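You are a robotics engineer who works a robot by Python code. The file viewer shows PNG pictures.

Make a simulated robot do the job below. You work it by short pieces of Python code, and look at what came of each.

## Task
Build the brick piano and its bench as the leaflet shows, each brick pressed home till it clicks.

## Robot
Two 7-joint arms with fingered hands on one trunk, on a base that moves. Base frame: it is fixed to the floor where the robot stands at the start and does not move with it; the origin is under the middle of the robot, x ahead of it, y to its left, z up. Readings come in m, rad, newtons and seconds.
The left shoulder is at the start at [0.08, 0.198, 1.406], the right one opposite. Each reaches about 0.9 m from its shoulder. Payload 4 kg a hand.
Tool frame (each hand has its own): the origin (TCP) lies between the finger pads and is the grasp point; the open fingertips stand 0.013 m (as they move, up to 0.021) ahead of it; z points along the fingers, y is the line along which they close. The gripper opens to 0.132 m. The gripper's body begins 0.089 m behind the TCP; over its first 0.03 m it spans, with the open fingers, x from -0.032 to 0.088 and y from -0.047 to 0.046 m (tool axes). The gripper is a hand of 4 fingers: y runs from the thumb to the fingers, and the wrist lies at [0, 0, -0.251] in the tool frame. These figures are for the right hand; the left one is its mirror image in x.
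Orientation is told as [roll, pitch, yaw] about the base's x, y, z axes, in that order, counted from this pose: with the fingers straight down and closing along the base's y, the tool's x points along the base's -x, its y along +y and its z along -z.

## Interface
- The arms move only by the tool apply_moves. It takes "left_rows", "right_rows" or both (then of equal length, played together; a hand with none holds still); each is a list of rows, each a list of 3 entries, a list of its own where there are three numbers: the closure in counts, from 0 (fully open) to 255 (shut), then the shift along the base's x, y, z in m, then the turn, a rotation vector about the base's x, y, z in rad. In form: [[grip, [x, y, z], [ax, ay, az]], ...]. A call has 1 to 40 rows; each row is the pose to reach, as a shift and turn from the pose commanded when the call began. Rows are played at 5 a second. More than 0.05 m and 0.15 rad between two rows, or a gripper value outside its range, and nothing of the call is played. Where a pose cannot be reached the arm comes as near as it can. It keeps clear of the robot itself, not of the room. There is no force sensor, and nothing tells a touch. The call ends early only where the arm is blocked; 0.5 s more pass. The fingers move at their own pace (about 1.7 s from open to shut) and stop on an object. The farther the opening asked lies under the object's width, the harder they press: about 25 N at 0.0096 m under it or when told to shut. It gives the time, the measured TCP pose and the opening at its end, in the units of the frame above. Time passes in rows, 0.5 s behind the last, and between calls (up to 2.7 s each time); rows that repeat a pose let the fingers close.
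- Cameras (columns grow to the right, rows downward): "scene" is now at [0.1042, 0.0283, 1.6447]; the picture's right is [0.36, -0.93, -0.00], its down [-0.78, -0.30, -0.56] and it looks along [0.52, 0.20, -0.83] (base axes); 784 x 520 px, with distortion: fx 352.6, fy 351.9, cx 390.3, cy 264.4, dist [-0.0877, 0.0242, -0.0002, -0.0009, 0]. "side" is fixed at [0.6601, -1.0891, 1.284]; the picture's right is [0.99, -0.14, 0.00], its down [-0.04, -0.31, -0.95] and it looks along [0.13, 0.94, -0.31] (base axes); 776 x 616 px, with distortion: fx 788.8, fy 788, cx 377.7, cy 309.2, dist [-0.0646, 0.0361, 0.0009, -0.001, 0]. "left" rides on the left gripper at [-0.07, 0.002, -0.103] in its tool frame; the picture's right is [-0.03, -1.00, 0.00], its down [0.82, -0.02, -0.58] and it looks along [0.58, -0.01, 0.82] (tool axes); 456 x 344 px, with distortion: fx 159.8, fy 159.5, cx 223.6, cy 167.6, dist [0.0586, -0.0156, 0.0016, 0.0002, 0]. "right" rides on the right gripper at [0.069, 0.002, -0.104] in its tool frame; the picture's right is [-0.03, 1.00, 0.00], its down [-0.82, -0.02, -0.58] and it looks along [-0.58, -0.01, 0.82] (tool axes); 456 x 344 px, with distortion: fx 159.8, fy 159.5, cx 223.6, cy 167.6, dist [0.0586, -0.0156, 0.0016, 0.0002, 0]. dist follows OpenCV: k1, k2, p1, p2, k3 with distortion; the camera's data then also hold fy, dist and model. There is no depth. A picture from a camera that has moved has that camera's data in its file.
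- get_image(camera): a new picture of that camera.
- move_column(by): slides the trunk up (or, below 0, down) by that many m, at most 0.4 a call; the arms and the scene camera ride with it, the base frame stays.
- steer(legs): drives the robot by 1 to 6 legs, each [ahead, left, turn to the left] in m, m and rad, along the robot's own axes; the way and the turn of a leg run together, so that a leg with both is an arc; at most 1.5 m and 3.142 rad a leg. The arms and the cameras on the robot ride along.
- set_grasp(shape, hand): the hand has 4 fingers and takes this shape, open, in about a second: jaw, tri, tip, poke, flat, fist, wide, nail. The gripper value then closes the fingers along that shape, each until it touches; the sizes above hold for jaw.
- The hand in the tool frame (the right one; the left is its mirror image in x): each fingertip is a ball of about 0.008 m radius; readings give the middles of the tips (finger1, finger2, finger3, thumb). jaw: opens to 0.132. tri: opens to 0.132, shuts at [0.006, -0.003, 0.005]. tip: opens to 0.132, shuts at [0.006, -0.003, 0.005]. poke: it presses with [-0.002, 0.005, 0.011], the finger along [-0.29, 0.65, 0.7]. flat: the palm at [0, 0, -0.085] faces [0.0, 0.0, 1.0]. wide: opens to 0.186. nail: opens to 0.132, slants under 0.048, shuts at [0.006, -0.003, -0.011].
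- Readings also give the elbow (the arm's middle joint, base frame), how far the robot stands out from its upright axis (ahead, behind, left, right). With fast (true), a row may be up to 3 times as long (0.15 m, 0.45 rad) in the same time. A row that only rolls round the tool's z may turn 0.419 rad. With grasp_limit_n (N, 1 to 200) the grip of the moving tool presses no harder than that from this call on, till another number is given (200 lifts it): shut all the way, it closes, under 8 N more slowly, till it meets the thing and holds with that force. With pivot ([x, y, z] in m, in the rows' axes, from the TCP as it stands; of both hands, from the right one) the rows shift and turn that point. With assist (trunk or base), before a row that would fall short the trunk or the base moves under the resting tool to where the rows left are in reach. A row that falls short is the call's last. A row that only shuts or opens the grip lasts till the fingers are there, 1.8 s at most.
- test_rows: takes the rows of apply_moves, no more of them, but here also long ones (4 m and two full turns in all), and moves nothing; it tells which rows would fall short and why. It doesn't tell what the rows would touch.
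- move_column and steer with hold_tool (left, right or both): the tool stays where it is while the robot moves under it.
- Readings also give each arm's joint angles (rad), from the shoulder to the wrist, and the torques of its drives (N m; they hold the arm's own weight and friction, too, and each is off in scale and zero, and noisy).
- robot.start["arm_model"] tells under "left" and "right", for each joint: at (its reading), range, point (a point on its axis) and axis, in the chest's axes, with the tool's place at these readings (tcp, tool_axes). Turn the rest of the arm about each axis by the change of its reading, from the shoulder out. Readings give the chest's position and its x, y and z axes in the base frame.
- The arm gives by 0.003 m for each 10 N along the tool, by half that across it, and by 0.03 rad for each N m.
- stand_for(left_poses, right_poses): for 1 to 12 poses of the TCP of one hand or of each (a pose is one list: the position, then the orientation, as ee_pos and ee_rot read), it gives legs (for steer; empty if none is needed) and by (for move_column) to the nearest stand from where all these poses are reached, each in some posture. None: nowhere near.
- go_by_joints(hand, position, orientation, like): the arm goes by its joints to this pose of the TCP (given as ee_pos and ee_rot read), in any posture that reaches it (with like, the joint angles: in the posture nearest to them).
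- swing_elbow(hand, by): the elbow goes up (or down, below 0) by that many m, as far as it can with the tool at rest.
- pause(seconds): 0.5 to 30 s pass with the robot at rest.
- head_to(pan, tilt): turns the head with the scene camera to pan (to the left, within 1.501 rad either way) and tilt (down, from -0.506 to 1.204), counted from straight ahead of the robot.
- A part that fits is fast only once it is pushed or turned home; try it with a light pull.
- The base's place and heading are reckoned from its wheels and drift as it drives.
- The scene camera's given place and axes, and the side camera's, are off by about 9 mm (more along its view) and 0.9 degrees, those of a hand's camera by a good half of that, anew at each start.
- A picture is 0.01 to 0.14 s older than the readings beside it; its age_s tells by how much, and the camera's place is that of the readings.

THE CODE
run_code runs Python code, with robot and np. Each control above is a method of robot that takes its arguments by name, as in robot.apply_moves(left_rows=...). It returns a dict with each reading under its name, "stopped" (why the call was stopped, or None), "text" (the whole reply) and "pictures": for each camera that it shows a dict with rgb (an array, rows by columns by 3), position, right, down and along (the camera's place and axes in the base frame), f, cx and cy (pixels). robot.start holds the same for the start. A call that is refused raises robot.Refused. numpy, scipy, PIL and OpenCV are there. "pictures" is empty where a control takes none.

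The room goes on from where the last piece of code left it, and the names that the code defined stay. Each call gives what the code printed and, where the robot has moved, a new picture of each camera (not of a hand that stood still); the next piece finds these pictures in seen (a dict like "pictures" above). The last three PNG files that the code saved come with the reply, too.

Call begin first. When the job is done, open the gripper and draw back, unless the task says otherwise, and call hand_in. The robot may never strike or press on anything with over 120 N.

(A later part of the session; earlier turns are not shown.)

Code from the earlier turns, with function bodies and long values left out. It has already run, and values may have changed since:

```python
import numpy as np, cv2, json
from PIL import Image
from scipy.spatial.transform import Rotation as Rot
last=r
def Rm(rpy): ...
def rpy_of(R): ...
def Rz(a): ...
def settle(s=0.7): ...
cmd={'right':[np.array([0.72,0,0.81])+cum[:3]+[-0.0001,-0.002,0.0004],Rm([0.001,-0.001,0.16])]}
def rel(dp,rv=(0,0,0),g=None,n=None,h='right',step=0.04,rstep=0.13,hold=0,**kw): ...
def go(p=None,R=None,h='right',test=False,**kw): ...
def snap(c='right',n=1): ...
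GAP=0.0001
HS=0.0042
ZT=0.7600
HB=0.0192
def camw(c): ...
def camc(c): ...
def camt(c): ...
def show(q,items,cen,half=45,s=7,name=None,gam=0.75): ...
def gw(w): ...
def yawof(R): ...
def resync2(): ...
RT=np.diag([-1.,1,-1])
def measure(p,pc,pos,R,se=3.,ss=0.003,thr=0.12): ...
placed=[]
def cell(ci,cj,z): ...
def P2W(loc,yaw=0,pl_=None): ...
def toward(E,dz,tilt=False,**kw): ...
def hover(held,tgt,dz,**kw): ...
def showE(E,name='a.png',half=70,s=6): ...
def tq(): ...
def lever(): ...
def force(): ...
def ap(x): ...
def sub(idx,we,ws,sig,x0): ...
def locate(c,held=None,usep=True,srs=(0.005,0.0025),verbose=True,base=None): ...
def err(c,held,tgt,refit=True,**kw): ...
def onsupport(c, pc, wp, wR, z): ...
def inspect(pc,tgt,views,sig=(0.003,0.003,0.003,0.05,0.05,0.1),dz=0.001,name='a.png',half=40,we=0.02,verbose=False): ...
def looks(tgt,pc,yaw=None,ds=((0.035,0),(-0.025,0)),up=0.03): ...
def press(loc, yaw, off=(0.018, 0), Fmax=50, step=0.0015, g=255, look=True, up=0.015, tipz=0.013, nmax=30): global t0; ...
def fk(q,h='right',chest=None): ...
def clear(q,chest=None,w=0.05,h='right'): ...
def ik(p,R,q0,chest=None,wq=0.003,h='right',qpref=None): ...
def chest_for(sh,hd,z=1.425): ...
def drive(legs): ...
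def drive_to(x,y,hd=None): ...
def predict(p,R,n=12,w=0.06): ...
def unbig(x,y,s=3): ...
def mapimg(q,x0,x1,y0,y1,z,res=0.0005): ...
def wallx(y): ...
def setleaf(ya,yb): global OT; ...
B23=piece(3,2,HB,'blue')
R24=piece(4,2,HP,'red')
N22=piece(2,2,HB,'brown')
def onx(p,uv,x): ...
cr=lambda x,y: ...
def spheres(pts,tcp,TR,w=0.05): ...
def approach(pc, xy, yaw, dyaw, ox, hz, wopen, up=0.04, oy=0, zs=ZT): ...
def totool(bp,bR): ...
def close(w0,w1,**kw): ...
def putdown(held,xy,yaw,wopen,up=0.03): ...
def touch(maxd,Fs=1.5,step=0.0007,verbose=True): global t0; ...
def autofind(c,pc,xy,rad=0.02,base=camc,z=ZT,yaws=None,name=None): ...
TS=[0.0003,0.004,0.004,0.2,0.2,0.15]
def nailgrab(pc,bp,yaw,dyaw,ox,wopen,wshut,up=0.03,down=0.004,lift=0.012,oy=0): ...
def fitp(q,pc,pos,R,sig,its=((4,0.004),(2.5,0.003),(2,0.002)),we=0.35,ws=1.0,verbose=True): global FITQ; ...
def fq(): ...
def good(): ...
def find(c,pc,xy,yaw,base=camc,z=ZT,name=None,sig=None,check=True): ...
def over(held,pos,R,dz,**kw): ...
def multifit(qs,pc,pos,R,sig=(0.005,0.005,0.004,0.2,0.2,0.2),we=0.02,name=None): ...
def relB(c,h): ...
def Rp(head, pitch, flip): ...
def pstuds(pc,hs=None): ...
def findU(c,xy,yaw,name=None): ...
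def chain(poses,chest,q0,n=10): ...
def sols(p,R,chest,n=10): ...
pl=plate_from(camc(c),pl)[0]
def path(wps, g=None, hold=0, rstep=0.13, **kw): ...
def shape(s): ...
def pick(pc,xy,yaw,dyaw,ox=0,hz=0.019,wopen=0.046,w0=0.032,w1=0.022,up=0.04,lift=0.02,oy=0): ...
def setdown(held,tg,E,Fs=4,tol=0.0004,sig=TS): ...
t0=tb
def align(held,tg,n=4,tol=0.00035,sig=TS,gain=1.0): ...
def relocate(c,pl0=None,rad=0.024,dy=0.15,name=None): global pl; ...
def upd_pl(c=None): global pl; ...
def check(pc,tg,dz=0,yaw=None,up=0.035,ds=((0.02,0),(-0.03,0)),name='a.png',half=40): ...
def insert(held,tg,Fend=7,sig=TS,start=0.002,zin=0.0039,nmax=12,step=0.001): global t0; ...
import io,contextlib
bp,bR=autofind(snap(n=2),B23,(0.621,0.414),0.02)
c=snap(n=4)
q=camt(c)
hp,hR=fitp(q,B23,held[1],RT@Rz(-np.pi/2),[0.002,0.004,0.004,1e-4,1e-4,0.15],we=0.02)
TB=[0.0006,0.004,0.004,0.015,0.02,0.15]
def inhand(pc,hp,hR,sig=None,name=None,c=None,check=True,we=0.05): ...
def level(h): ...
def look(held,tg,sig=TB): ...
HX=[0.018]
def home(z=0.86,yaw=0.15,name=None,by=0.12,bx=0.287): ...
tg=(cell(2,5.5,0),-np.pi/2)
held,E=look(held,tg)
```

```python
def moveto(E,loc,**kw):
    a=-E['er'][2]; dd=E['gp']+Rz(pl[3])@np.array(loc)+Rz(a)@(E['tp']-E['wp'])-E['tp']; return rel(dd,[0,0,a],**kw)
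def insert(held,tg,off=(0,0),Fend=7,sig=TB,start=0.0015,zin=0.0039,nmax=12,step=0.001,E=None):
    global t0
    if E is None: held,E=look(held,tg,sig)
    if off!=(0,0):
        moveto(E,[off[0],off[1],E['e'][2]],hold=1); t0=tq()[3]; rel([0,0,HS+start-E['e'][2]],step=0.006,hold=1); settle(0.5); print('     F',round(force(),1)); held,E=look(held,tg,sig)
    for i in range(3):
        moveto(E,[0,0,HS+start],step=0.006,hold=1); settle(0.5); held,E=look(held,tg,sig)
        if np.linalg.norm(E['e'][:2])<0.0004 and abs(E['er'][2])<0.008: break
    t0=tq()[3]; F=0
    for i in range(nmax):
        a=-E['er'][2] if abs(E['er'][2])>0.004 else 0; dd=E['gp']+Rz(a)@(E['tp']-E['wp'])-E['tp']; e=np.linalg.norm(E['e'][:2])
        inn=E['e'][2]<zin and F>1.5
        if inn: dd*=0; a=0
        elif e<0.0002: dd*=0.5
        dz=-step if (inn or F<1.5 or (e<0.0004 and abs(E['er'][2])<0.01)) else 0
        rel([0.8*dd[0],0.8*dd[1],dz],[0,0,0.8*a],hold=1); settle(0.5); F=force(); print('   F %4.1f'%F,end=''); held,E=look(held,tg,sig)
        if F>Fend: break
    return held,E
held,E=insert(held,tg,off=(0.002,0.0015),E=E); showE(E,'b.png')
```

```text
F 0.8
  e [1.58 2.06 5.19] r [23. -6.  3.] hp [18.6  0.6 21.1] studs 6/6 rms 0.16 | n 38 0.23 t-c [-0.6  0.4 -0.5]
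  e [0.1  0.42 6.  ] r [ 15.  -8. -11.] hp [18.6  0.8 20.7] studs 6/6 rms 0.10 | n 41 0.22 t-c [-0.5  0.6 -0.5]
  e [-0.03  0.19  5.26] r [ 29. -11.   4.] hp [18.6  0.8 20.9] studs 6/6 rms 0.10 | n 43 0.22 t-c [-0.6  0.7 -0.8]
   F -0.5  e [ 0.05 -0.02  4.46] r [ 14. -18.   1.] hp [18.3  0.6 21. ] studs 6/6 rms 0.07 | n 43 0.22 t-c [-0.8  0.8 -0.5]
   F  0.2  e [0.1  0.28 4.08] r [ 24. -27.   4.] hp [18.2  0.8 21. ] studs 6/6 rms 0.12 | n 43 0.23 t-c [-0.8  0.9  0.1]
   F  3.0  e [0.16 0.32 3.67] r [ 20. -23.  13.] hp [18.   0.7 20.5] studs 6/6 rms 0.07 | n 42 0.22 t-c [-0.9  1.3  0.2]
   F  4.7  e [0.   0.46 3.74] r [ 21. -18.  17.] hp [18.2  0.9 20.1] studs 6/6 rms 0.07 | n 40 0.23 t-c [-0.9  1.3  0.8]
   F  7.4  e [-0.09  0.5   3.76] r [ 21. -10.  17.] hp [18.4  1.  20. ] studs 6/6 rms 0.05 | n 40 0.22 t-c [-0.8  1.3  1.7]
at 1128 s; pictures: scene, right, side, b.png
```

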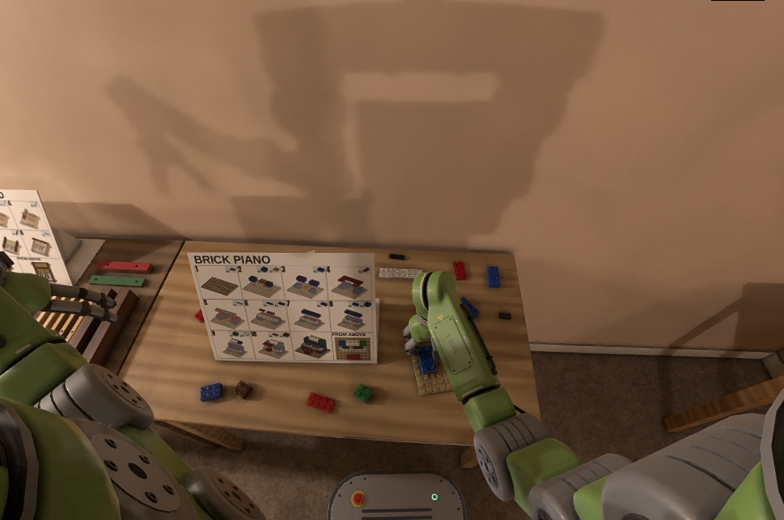

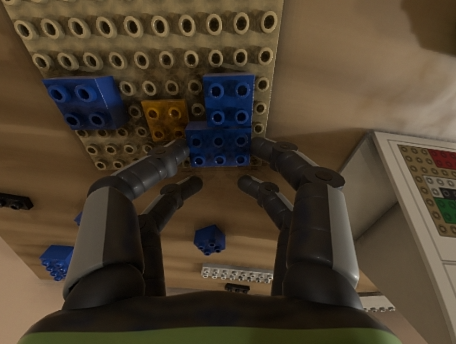

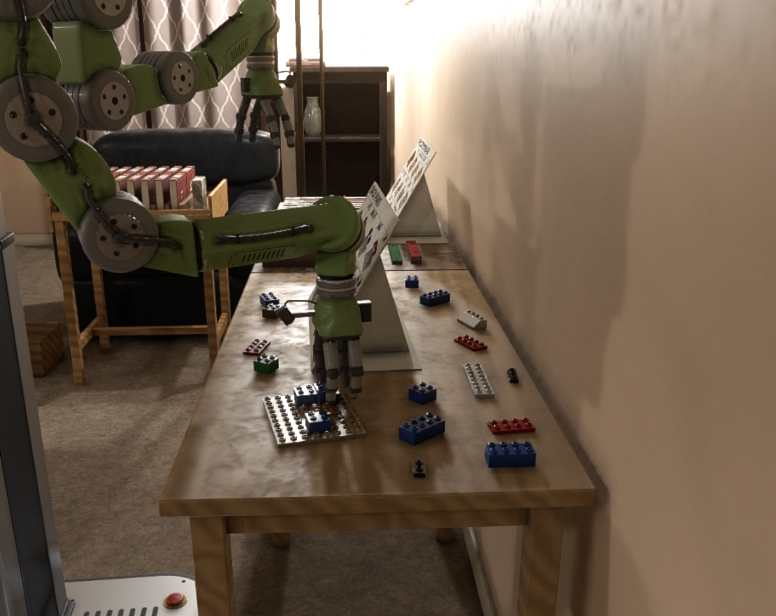

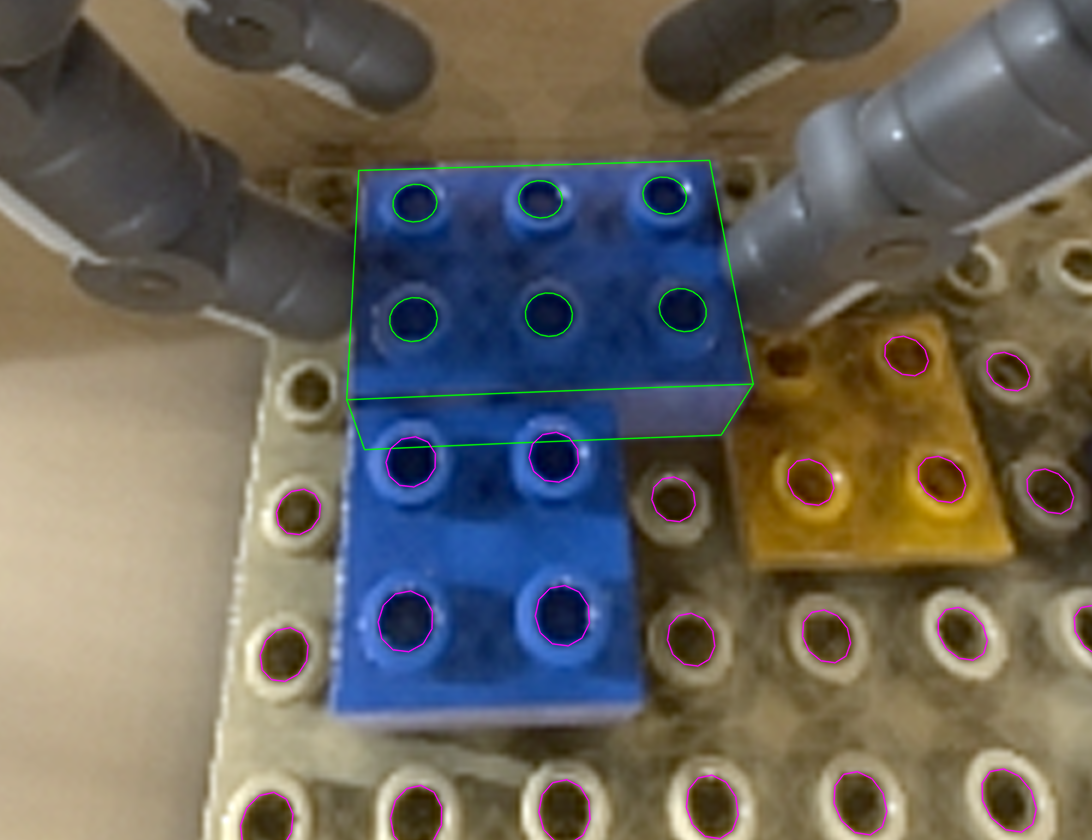

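```python
def release(w,back=0.002,up=0.035):
    rel([0,0,back],hold=1); rel([0,0,0],g=gw(w),hold=2); rel([0,0,up],step=0.009); settle(0.5)
release(0.055); upd_pl()
x=check(B23,tg,0.003,half=48)
```

```text
plate shift [ 0.6 -1.4  0.2] 0.1 48 0.14
INSPECT mm [ 0.19 -0.13  3.52] top [-0.12  0.08] mrad [ -9.  -12.9  -3.2] [(110, 6), (78, 6)] 0.03 loc [(46, 0.16), (46, 0.14)]
at 1135 s; pictures: scene, right, side, a.png
```

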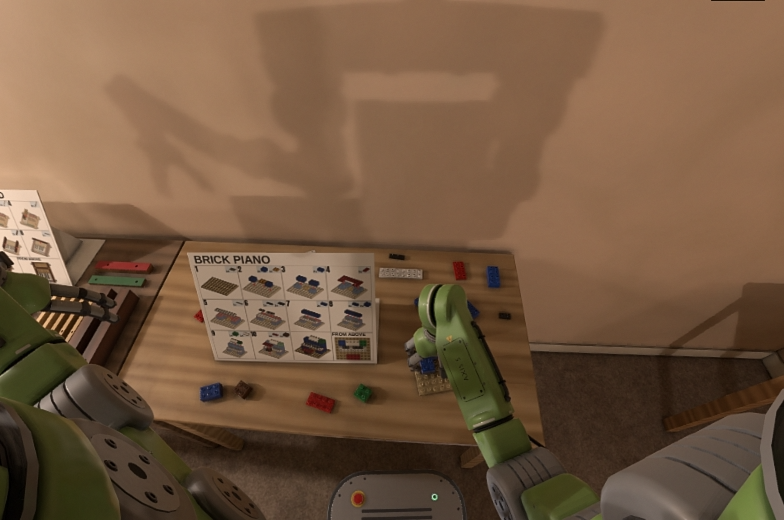

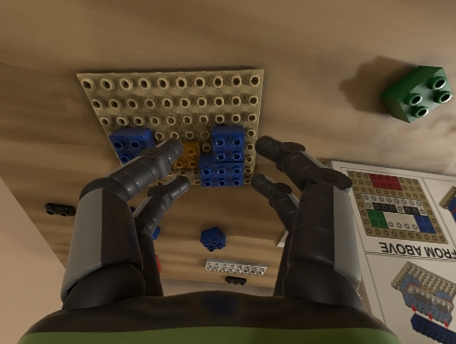

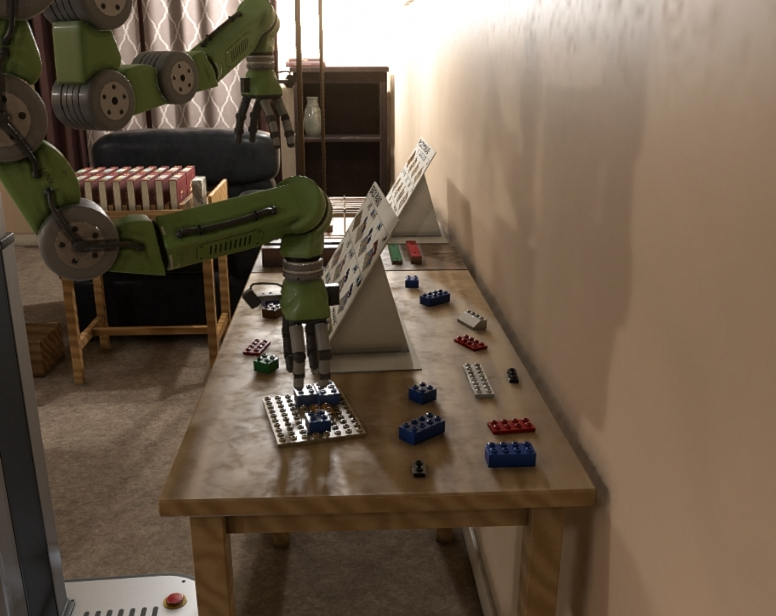

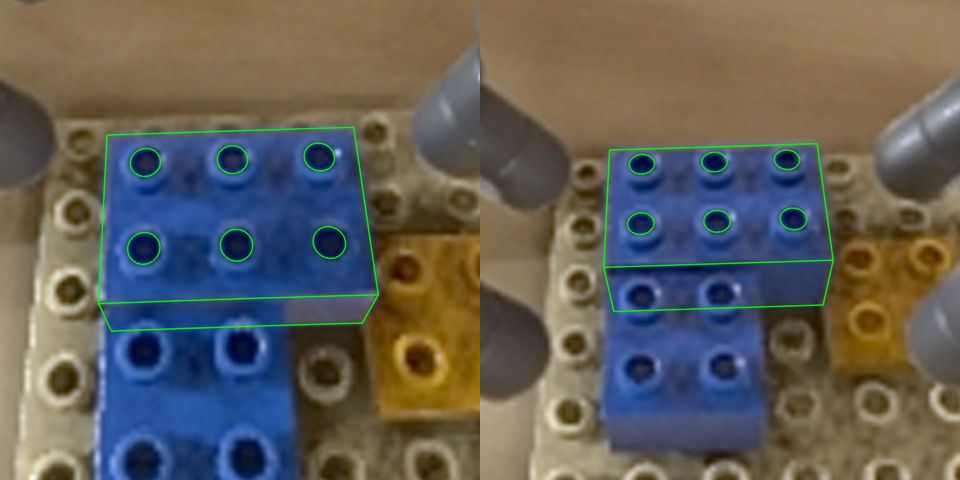

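```python
def home_press(pc,tg,yaw,off=(0,0),Fmax=50,spots=((0,0),),wchk=0.05,half=48,name='a.png',**kw):
    placed.append((pc,)+tg)
    for dx,dy in spots:
        press(tg[0]+[dx,dy,pc['h']+HS],yaw,off=off,Fmax=Fmax,step=0.0025,**kw); rel([0,0,0.036],step=0.015)
    rel([0,0,0.012],g=gw(wchk),hold=1); settle(0.5); upd_pl()
    return check(pc,tg,half=half,name=name)
x=home_press(B23,tg,np.pi/2)
```

```text
press offset [-0.3 -0.1  4.3] 35
(2.5, 5.0, 2.59, 5.2) (5.0, 10.2, 1.64, 5.2) (7.5, 14.3, 1.33, 5.2) (10.0, 19.7, 0.62, 5.2) (12.5, 23.6, -0.53, 4.6) (15.0, 27.4, -0.66, 4.6) (17.5, 32.5, -0.73, 4.6) (20.0, 39.9, -1.02, 4.6) (22.5, 44.1, -1.29, 4.1) (25.0, 49.3, -1.45, 4.1) (27.5, 56.9, -1.75, 4.1)
  plate shift [-0.2  0.  -0.4] -2.5 50 0.14
INSPECT mm [-0.21  0.49 -0.27] top [-0.06  0.22] mrad [11.6  6.4 -0.4] [(92, 6), (68, 6)] 0.029 loc [(37, 0.14), (47, 0.12)]
at 1158 s; pictures: scene, right, side, a.png
```

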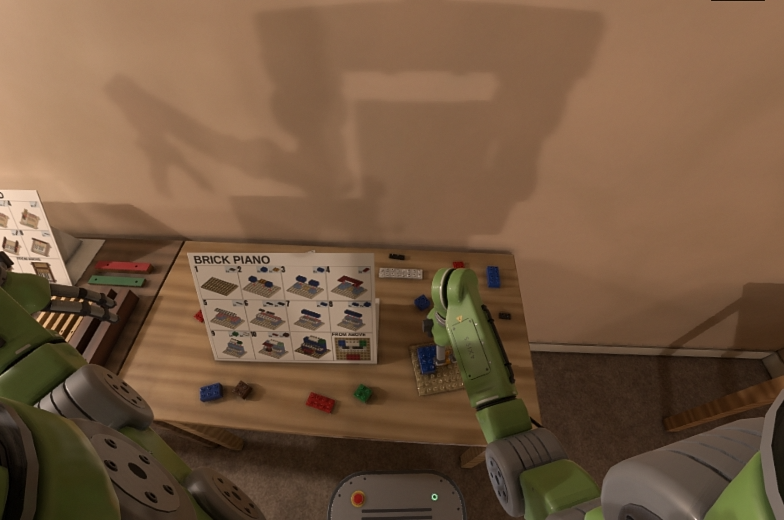

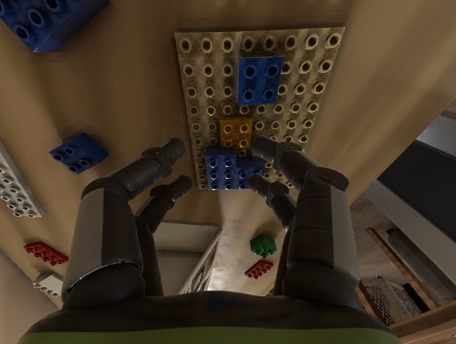

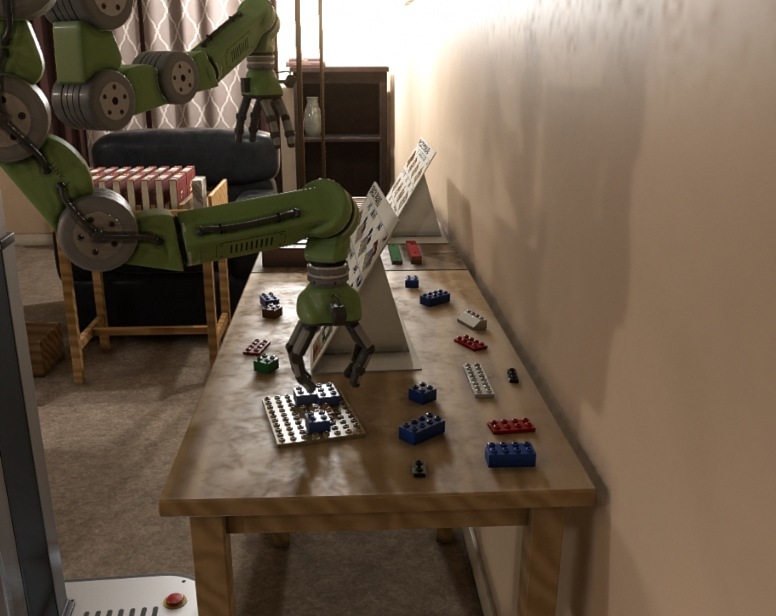

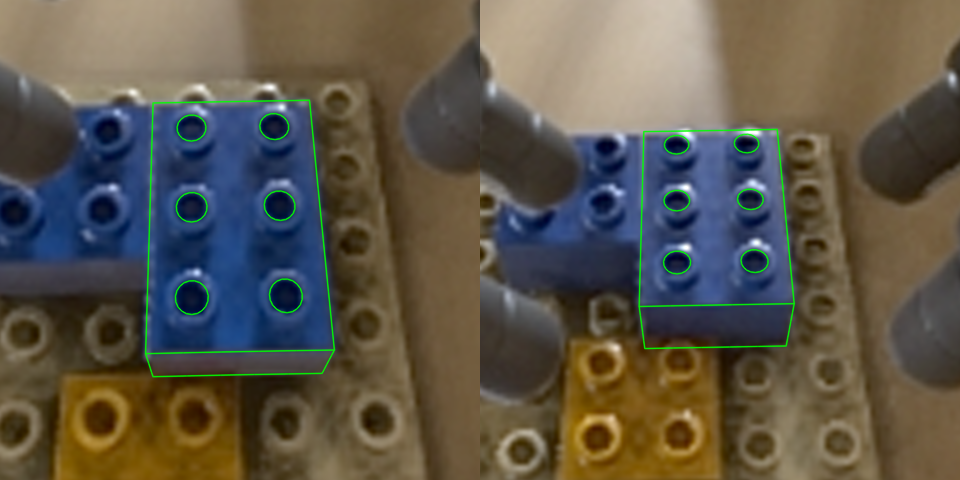

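```python
go([0.66,0.01,0.86],[0,0,0.25],g=gw(0.06)); drive_to(0.287,0.62)
go([0.67,0.56,0.84],[0,0,0.25]); resync2(); c=snap(n=2)
bp,bR=autofind(c,B23,(0.641,0.571),0.02)
np_,nR=autofind(c,N22,(0.652,0.493),0.02)
Image.fromarray(mapimg(camc(c),0.58,0.72,0.44,0.64,ZT+HB,0.00025)).save('a.png')
```

```text
base [0.2886, 0.6309, -0.001] R [0.6602, 0.519, 0.8598] L [0.6475, 1.1863, 1.1062]
resync [1.  0.6 1. ] [ 0. -0. -2.]
  auto score 0.45
  found [0.642  0.5736 0.76  ] -1.303 studs 6/6 rms 0.06
  auto score 0.45
  found [0.6477 0.496  0.76  ] -0.5436 studs 4/4 rms 0.08
at 1167 s; pictures: scene, right, left, side, a.png
```

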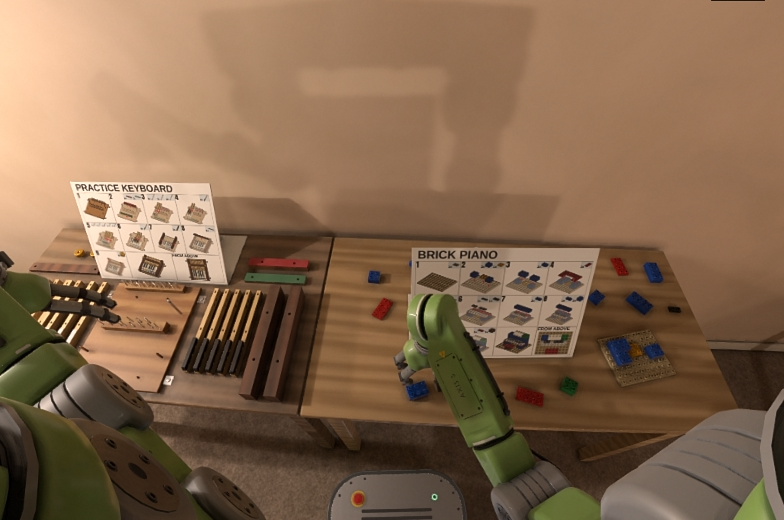

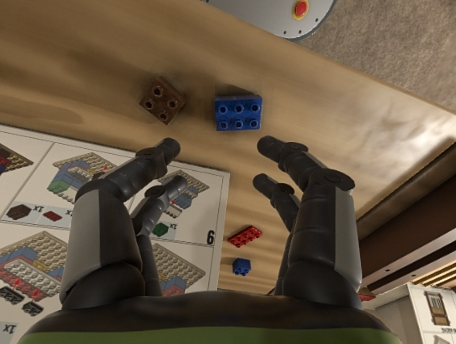

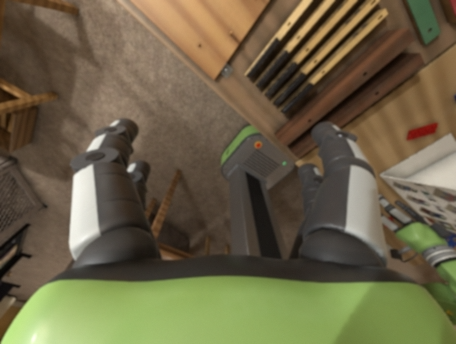

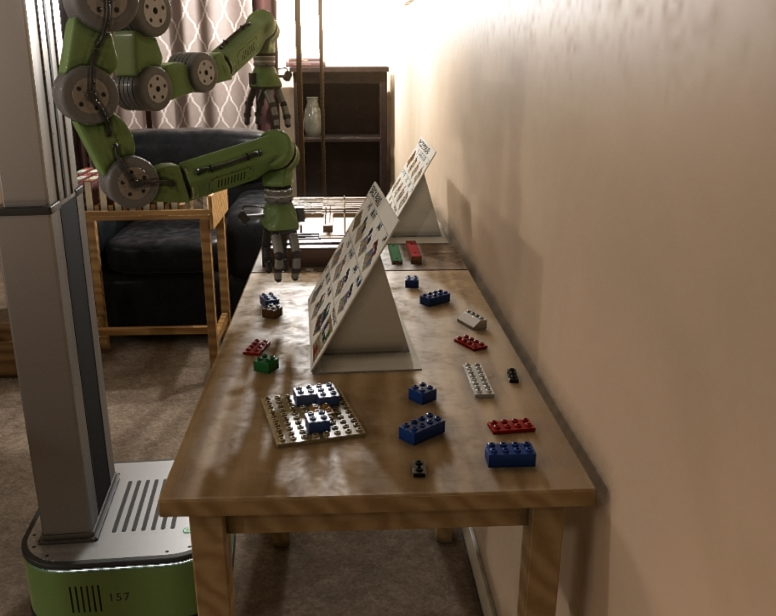

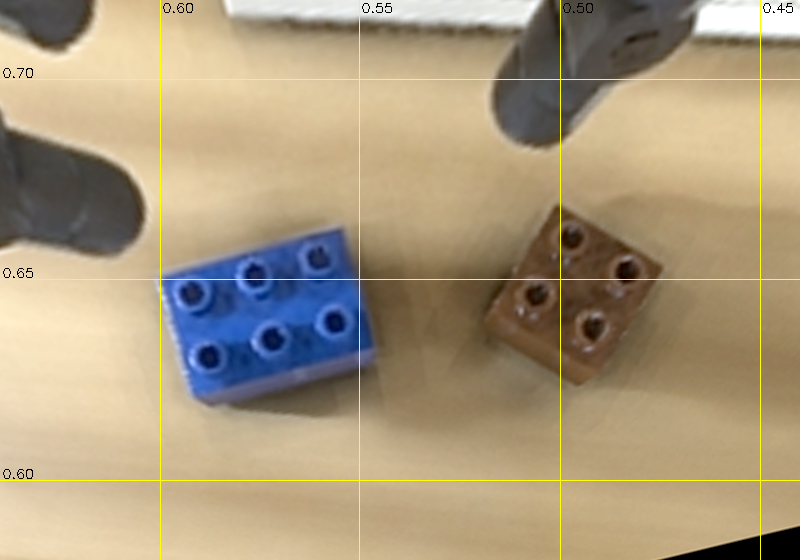

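```python
def pick(pc,xy,yaw,dyaw,ox=0,hz=0.019,wopen=0.046,w0=0.032,w1=0.022,up=0.04,lift=0.02,oy=0):
    bp,bR=approach(pc,xy,yaw,dyaw,ox,hz,wopen,up=up,oy=oy); rel([0,0,-0.003]); settle(0.5)
    hp,hR=totool(bp,bR); h0=inhand(pc,hp,hR); HX[0]=h0[1][0]
    close(w0,w1); rel([0,0,lift],step=0.01); settle(0.5)
    return inhand(*level(h0),sig=TB,name='a.png')
held=pick(B23,bp,yawof(bR),np.pi/2,ox=0.018,hz=0.022,wopen=0.057,w0=0.048,w1=0.039)
home()
tg=(cell(7,5.5,0),-np.pi/2)
hover(held,tg,0.04); hover(held,tg,0.028,step=0.012); settle(0.6); held,E=look(held,tg)
held,E=insert(held,tg,off=(0.002,-0.0015),E=E); showE(E,'b.png')
```

```text
resync [ 0.2 -0.3  0.8] [ 2.2 -0.4 -3.8]
  found [0.642  0.5733 0.76  ] -1.3012 studs 6/6 rms 0.08
  found [0.6439 0.574  0.76  ] -1.313 studs 6/6 rms 0.34
  inhand [18.38  0.13 22.  ] [    0.     -0.  -1568.5] w 0.0571 studs 6/6 rms 0.32 t 1171.0
  inhand [18.53  0.54 20.74] [   16.9   -23.5 -1569.4] w 0.0396 studs 6/6 rms 0.11 t 1175.4
base [0.2906, 0.1212, -0.001] R [0.6635, 0.012, 0.8584] L [0.6455, 0.6777, 1.1066]
resync [-1.5  2.   1.2] [-2.4 -4.4  3. ]
  relocate score 0.326 [ 0.708  -0.0029  0.7708  0.1602]
  plate shift [-0.  -0.1 -0.3] -11.8 54 0.21
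  e [-0.45 -0.32 28.01] r [ 15. -14.   8.] hp [18.9  0.9 20.6] studs 6/6 rms 0.09 | n 43 0.17 t-c [ 0.1 -0.8 -0.3]
     F 0.4
  e [ 0.81 -1.64  6.18] r [20. -4. -2.] hp [19.4  1.1 20. ] studs 6/6 rms 0.13 | n 34 0.2 t-c [-0.5 -1.2 -0.3]
  e [0.11 0.55 5.39] r [ 22. -11.   3.] hp [19.3  1.  20.1] studs 6/6 rms 0.08 | n 33 0.2 t-c [-0.7 -0.6 -0.5]
  e [-0.14 -0.77  5.83] r [ 24. -13.   0.] hp [19.2  0.8 20.1] studs 6/6 rms 0.10 | n 34 0.21 t-c [-0.8 -1.2 -0.4]
  e [-0.2   0.02  6.44] r [ 19. -14.  -0.] hp [19.2  0.8 20.1] studs 6/6 rms 0.09 | n 34 0.2 t-c [-0.9 -1.1  0.3]
   F -0.2  e [0.65 0.49 4.74] r [ 21. -17.  -1.] hp [19.1  0.9 20.4] studs 6/6 rms 0.11 | n 32 0.22 t-c [-0.5 -0.7 -0. ]
   F -0.3  e [0.05 0.12 4.25] r [11. -7.  7.] hp [19.2  0.8 20.4] studs 6/6 rms 0.09 | n 33 0.21 t-c [-0.4 -0.6  0.4]
   F  1.9  e [-0.11  0.18  4.04] r [13. -3.  7.] hp [19.2  1.  19.9] studs 6/6 rms 0.08 | n 34 0.21 t-c [-0.5 -0.7  0.6]
   F  3.0  e [0.08 0.23 3.79] r [ 15. -10.  11.] hp [19.   1.  19.3] studs 6/6 rms 0.09 | n 33 0.2 t-c [-0.7 -0.4  0.8]
   F  3.8  e [0.24 0.31 3.76] r [ 19. -15.  11.] hp [18.7  1.1 18.6] studs 6/6 rms 0.07 | n 33 0.21 t-c [-0.8 -0.4  1.1]
   F  5.1  e [0.12 0.36 3.82] r [ 20. -12.  12.] hp [19.   0.9 17.3] studs 6/6 rms 0.09 | n 32 0.22 t-c [-0.6 -0.1  0.9]
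   F  4.8  e [0.01 0.18 3.64] r [14. -6. 10.] hp [19.2  0.7 16.8] studs 6/6 rms 0.08 | n 32 0.21 t-c [-0.6 -0.2  1.2]
   F  6.3  e [-0.    0.21  3.74] r [14. -6.  9.] hp [19.3  0.8 16.4] studs 6/6 rms 0.08 | n 32 0.2 t-c [-0.5 -0.2  1.9]
   F  6.8  e [-0.02  0.23  3.75] r [15. -5. 12.] hp [19.4  0.7 16.3] studs 6/6 rms 0.09 | n 32 0.2 t-c [-0.4 -0.2  2.8]
   F  9.5  e [-0.08  0.23  3.79] r [14. -4.  9.] hp [19.6  0.7 15.9] studs 6/6 rms 0.08 | n 32 0.21 t-c [-0.3 -0.1  3.4]
at 1207 s; pictures: scene, right, left, side, a.png, b.png
```

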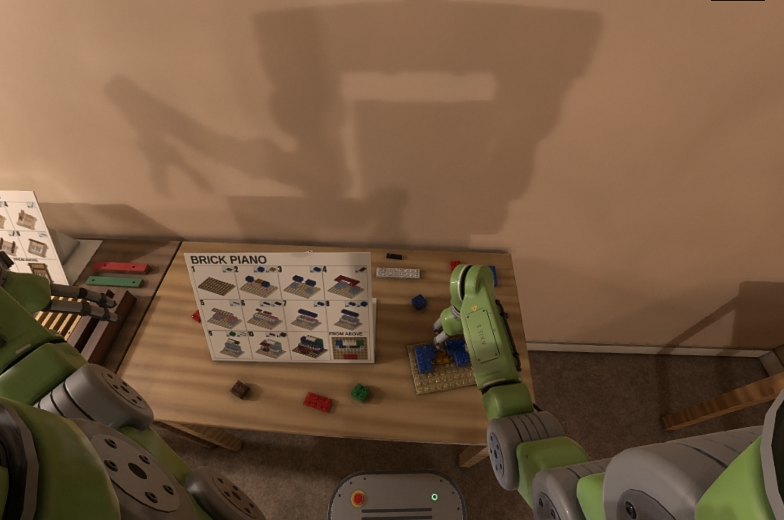

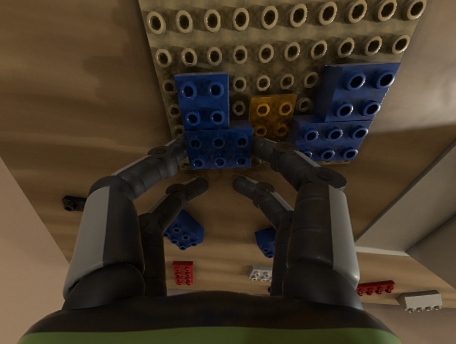

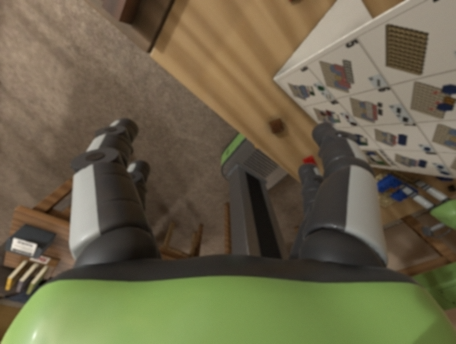

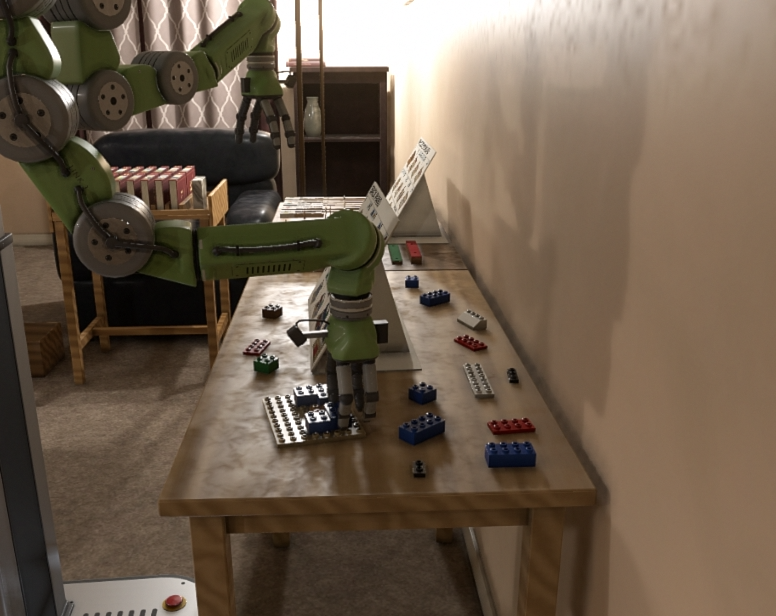

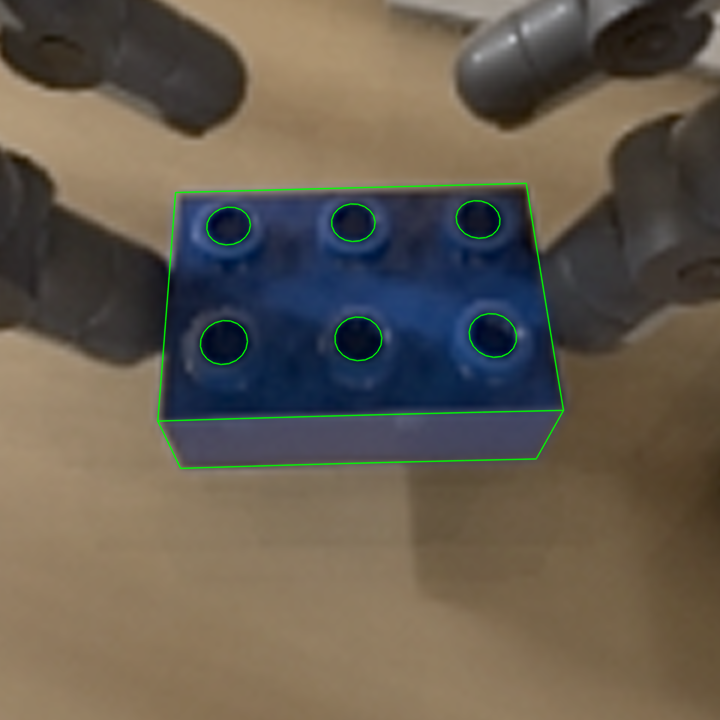

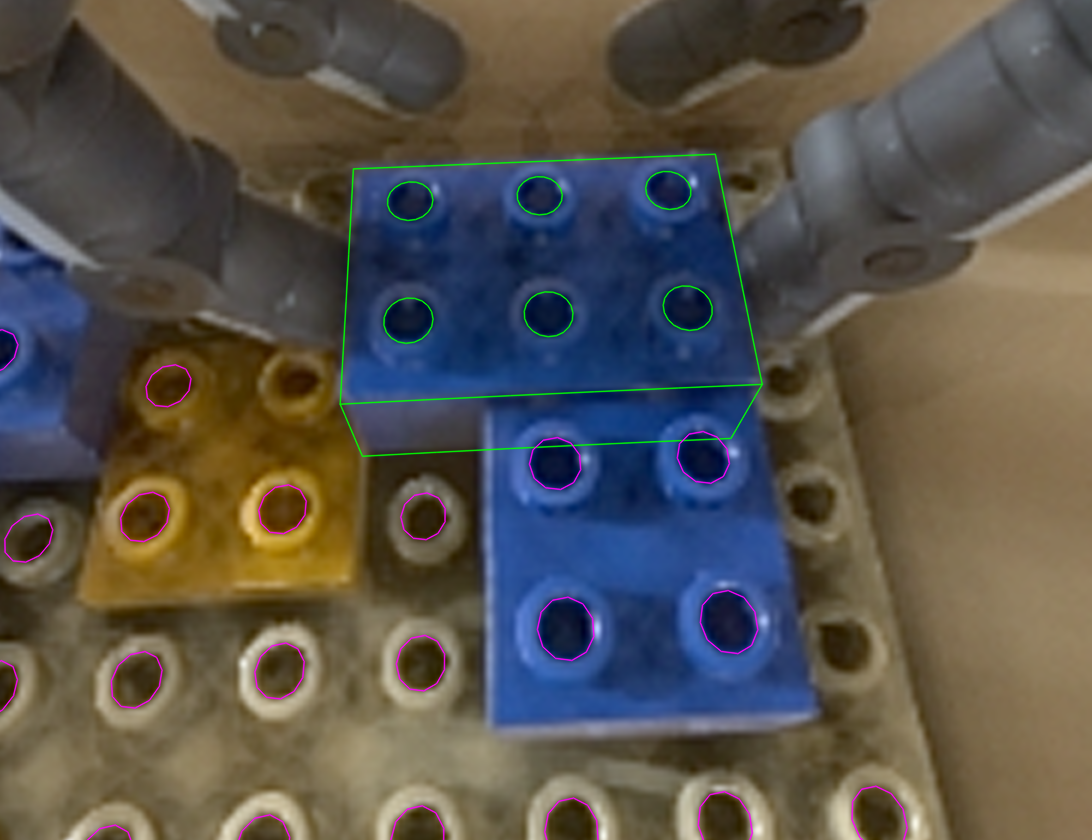

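```python
release(0.054,back=0.004); upd_pl()
x=check(B23,tg,0.003,half=48,name='b.png')
assert np.abs(x[:2]).max()<0.0007 and x[2]<0.004
x=home_press(B23,tg,np.pi/2,Fmax=46)
```

```text
plate shift [0.4 0.5 0.2] -5.0 49 0.19
INSPECT mm [ 0.21 -0.03  3.45] top [0.09 0.08] mrad [-4.7 -5.1  0.1] [(106, 6), (74, 6)] 0.035 loc [(48, 0.17), (43, 0.12)]
 press offset [-0.2 -0.8  4.4] 21
(2.5, 4.6, 2.53, 5.2) (5.0, 11.0, 1.51, 5.2) (7.5, 13.9, 1.05, 5.2) (10.0, 16.7, 0.48, 4.9) (12.5, 20.2, 0.16, 4.9) (15.0, 26.0, -0.49, 4.6) (17.5, 31.1, -0.65, 4.5) (20.0, 37.8, -1.14, 4.5) (22.5, 43.0, -1.29, 4.2) (25.0, 47.8, -1.32, 4.2)
  plate shift [-1.1  0.3  0.9] 3.1 42 0.14
INSPECT mm [-0.02  0.28 -0.22] top [-0.03  0.26] mrad [ 1.  -0.7  0.7] [(89, 6), (68, 6)] 0.025 loc [(40, 0.14), (34, 0.15)]
at 1237 s; pictures: scene, right, side, b.png, a.png
```

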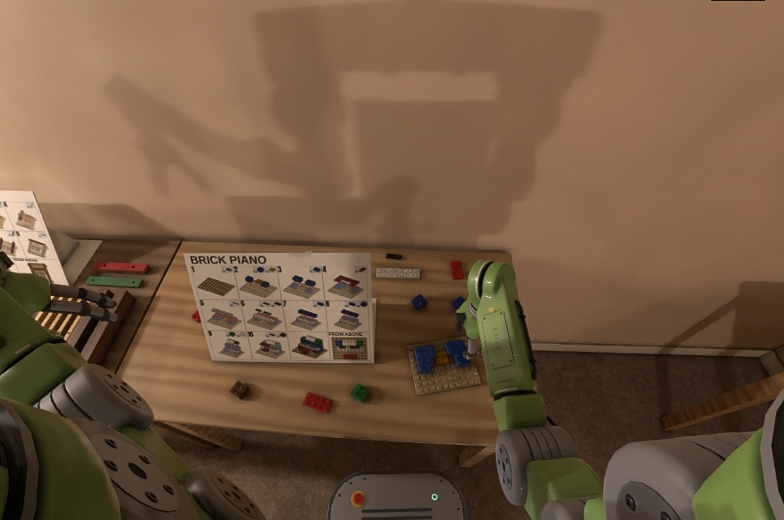

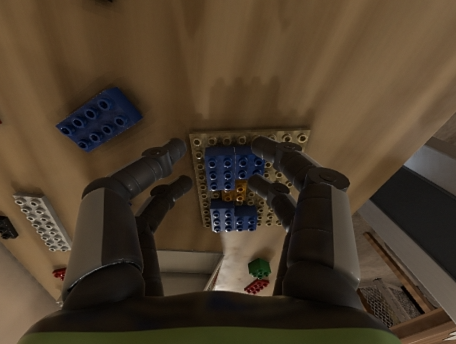

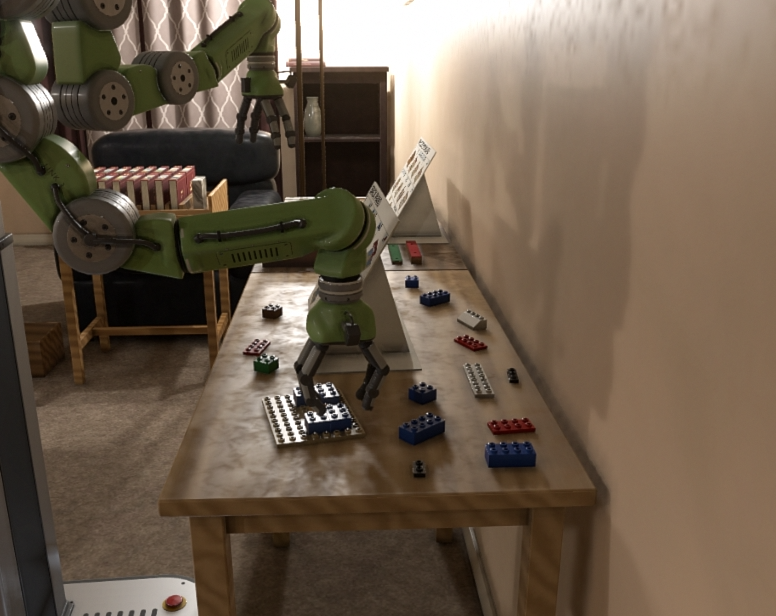

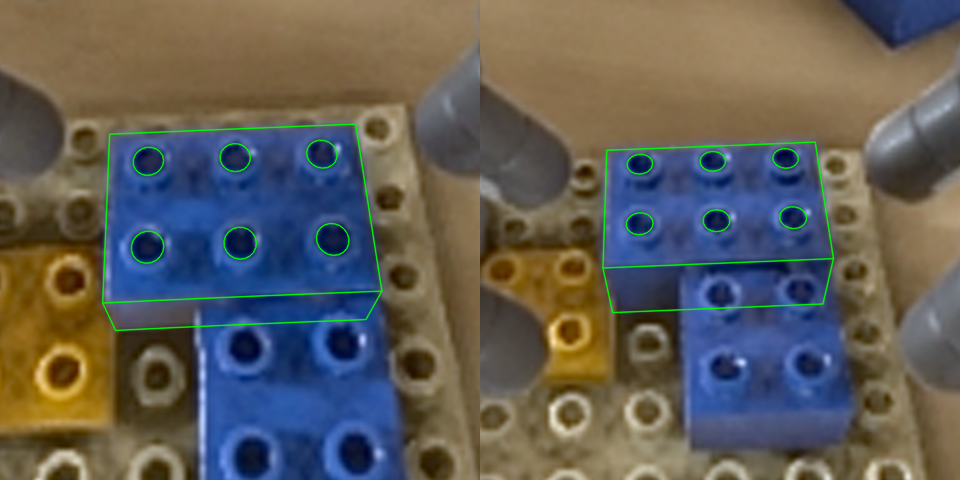

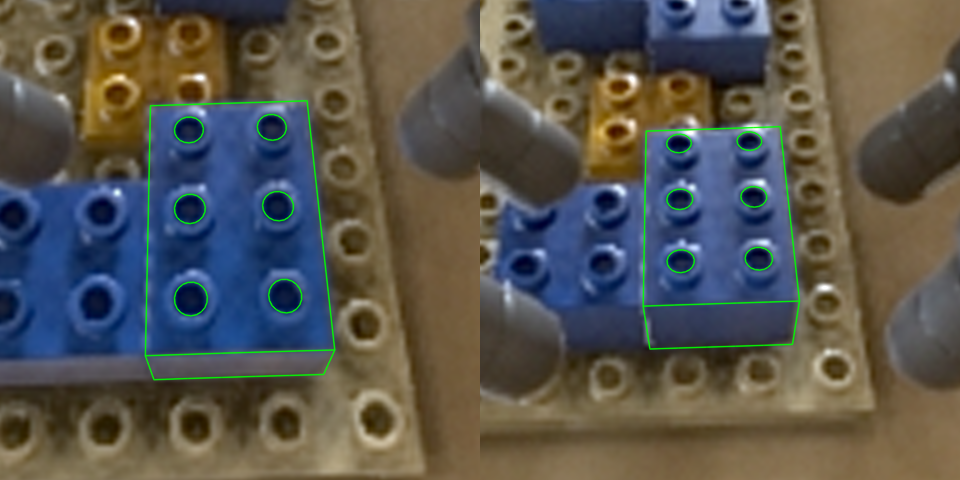

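```python
print(GAP)
rel([0,0,0.03]); shape('nail')
go([0.68,0.0,0.87],[0,0,1.2],g=gw(0.04)); drive_to(0.287,0.24); 
home(by=0.24)
go([0.64,0.20,0.86],[0,0,1.227]); go([0.625,0.31,0.83]); resync2()
bp,bR=autofind(snap(n=2),R24,(0.621,0.300),0.02,yaws=np.arange(0.9,1.5,0.025))
def plategrab(pc,bp,yaw,dyaw=0,ox=0,wopen=0.040,wshut=0.014,up=0.03,down=0.004,lift=0.012):
    bp,bR=approach(pc,bp,yaw,dyaw,ox,-0.001,wopen,up=up)
    settle(0.5); ok,F=touch(0.009,step=0.001); rel([0,0,-down],hold=2); settle(0.5); F=force(); print('  down force',round(F,1))
    hp,hR=totool(bp,bR); h0=inhand(pc,np.array([ox,0,-0.003]),hR,sig=[0.004,0.004,0.002,1e-4,1e-4,0.15]); HX[0]=h0[1][0]
    rel([0,0,0],g=gw(wshut),hold=3); settle(0.5)
    rel([0,0,F/2200+lift],step=0.008); settle(0.5)
    return inhand(*h0,sig=TP,name='a.png')
TP=[0.0006,0.004,0.004,0.06,0.03,0.15]
held=plategrab(R24,bp,yawof(bR))
```

```text
0.0001
base [0.2871, 0.238, 0.002] R [0.6782, 0.1194, 0.8694] L [0.641, 0.7996, 1.1053]
resync [0.5 1.4 0.3] [-1.2 -5.2  1. ]
  relocate score 0.388 [ 0.7085 -0.0022  0.7708  0.1406]
  plate shift [ 0.1 -0.2 -0.3] 2.8 64 0.13
resync [-0.6 -0.3  1.4] [-4.   6.7 -1. ]
  auto score 0.45
  found [0.6209 0.3055 0.76  ] 1.2376 studs 8/8 rms 0.07
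resync [-0.2 -0.6 -0.7] [ 1.2 -5.7 -2.7]
  found [0.6204 0.3058 0.76  ] 1.236 studs 8/8 rms 0.10
  found [0.6209 0.3055 0.76  ] 1.2361 studs 8/8 rms 0.14
  touch [0.4, 1.0, -0.7, 1.9] z 0.758
  down force 8.8
  inhand [ 0.67  0.45 -3.46] [-0.   0.   1.9] w 0.0399 studs 8/8 rms 0.06 t 1258.4
  inhand [ 0.77 -0.39 -3.92] [ -1.2 -14.7  -6.8] w 0.0276 studs 8/8 rms 0.07 t 1261.2
at 1261 s; pictures: scene, right, left, side, a.png
```

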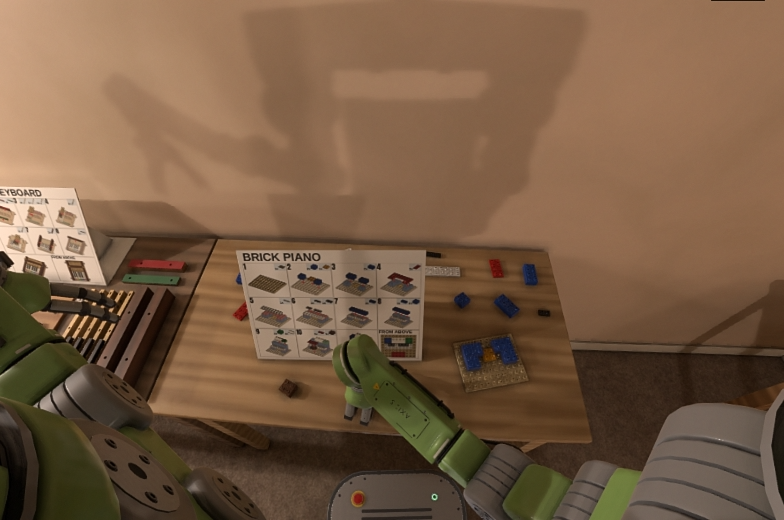

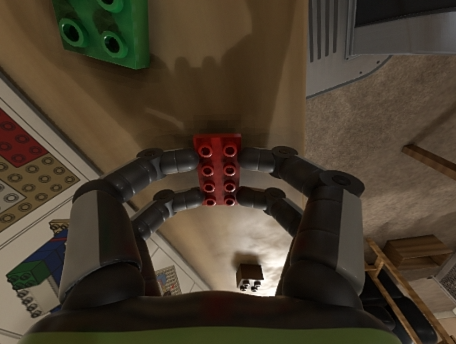

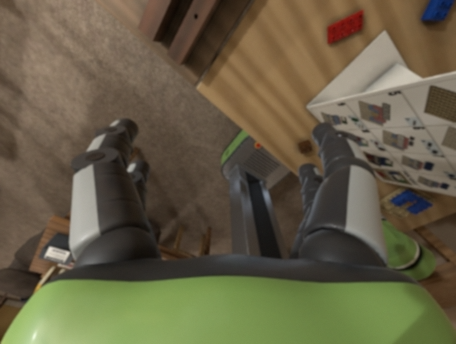

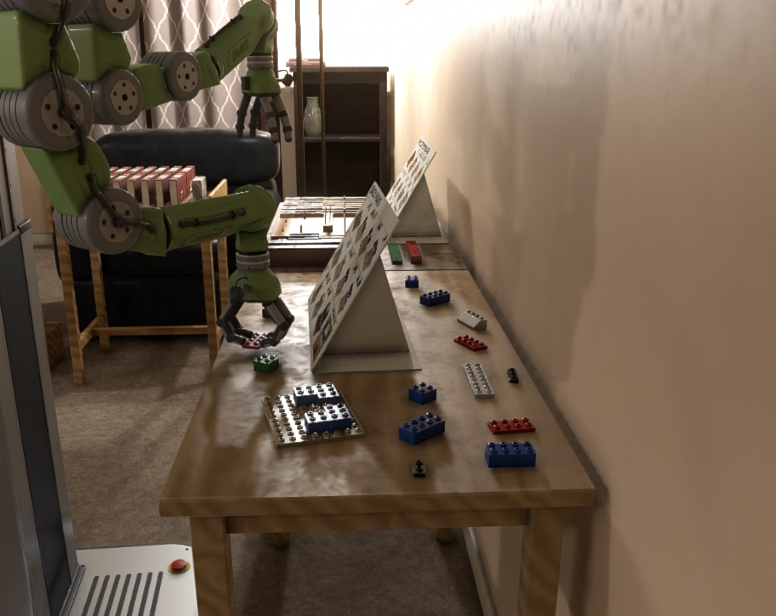

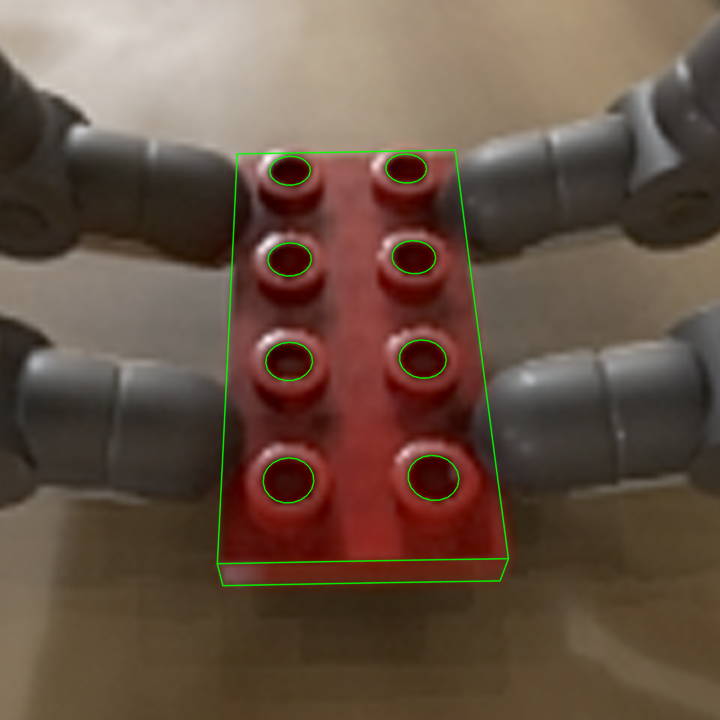

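```python
tg=(cell(1.5,4.5,HB),0)
def carry(held,tg,dz,zc,via=None):
    pc,hp,hR=held; gp,gR=P2W(*tg); Rt=Rm([0,0,rpy_of(gR@hR.T)[2]]); pt=gp+[0,0,dz]-Rt@hp; p0=cmd['right'][0]
    w=[(np.r_[p0[:2],zc],None,0.02)]
    if via is not None: w.append((np.r_[via,zc],None,0.04))
    w+=[(np.r_[pt[:2],zc],Rt,0.04),(pt,None,0.012)]; path(w); settle(0.6)
carry(held,tg,0.012,0.815,via=(0.64,0.12))
held,E=insert(held,tg,sig=TP,Fend=5,start=0.003); showE(E,'b.png')
```

```text
e [ 0.71 -0.11 10.61] r [ 15. -12.  10.] hp [ 0.9 -0.4 -3.4] studs 8/8 rms 0.14 | n 36 0.16 t-c [ 0.8  0.  -0.9]
  e [-0.56 -0.16  7.23] r [ 12. -10.   1.] hp [ 0.9 -0.4 -3.5] studs 8/8 rms 0.14 | n 37 0.21 t-c [ 0.3 -0.2 -1. ]
  e [0.1  0.27 7.19] r [12. -8.  1.] hp [ 0.9 -0.4 -3.5] studs 8/8 rms 0.15 | n 36 0.16 t-c [ 0.4  0.1 -1. ]
   F -0.1  e [-0.1   0.14  6.82] r [ 15. -14.   2.] hp [ 0.9 -0.4 -3.4] studs 8/8 rms 0.15 | n 37 0.22 t-c [ 0.2  0.1 -0.3]
   F -0.0  e [-0.47 -0.06  5.67] r [ 16. -14.   2.] hp [ 1.1 -0.4 -3.6] studs 8/8 rms 0.15 | n 38 0.23 t-c [-0.  -0.  -0.6]
   F -0.3  e [0.26 0.37 4.64] r [ 18. -14.   2.] hp [ 1.  -0.4 -3.5] studs 8/8 rms 0.15 | n 37 0.22 t-c [ 0.2  0.4 -0.5]
   F  1.6  e [ 0.73 -0.03  3.37] r [ 16. -15.   1.] hp [ 1.  -0.4 -3.5] studs 8/8 rms 0.15 | n 36 0.25 t-c [ 0.9  0.4 -0.7]
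   F  1.1  e [ 0.67 -0.04  3.44] r [ 16. -15.   1.] hp [ 1.  -0.4 -3.5] studs 8/8 rms 0.14 | n 36 0.24 t-c [0.8 0.4 0.3]
   F  3.6  e [ 0.73 -0.    2.87] r [ 14. -13.   1.] hp [ 1.  -0.3 -3.5] studs 8/8 rms 0.14 | n 36 0.16 t-c [1.5 0.4 0.7]
   F  6.7  e [ 0.71 -0.03  2.99] r [ 15. -14.   1.] hp [ 1.  -0.3 -3.6] studs 8/8 rms 0.13 | n 36 0.25 t-c [1.4 0.3 1.8]
at 1276 s; pictures: scene, right, side, b.png
```

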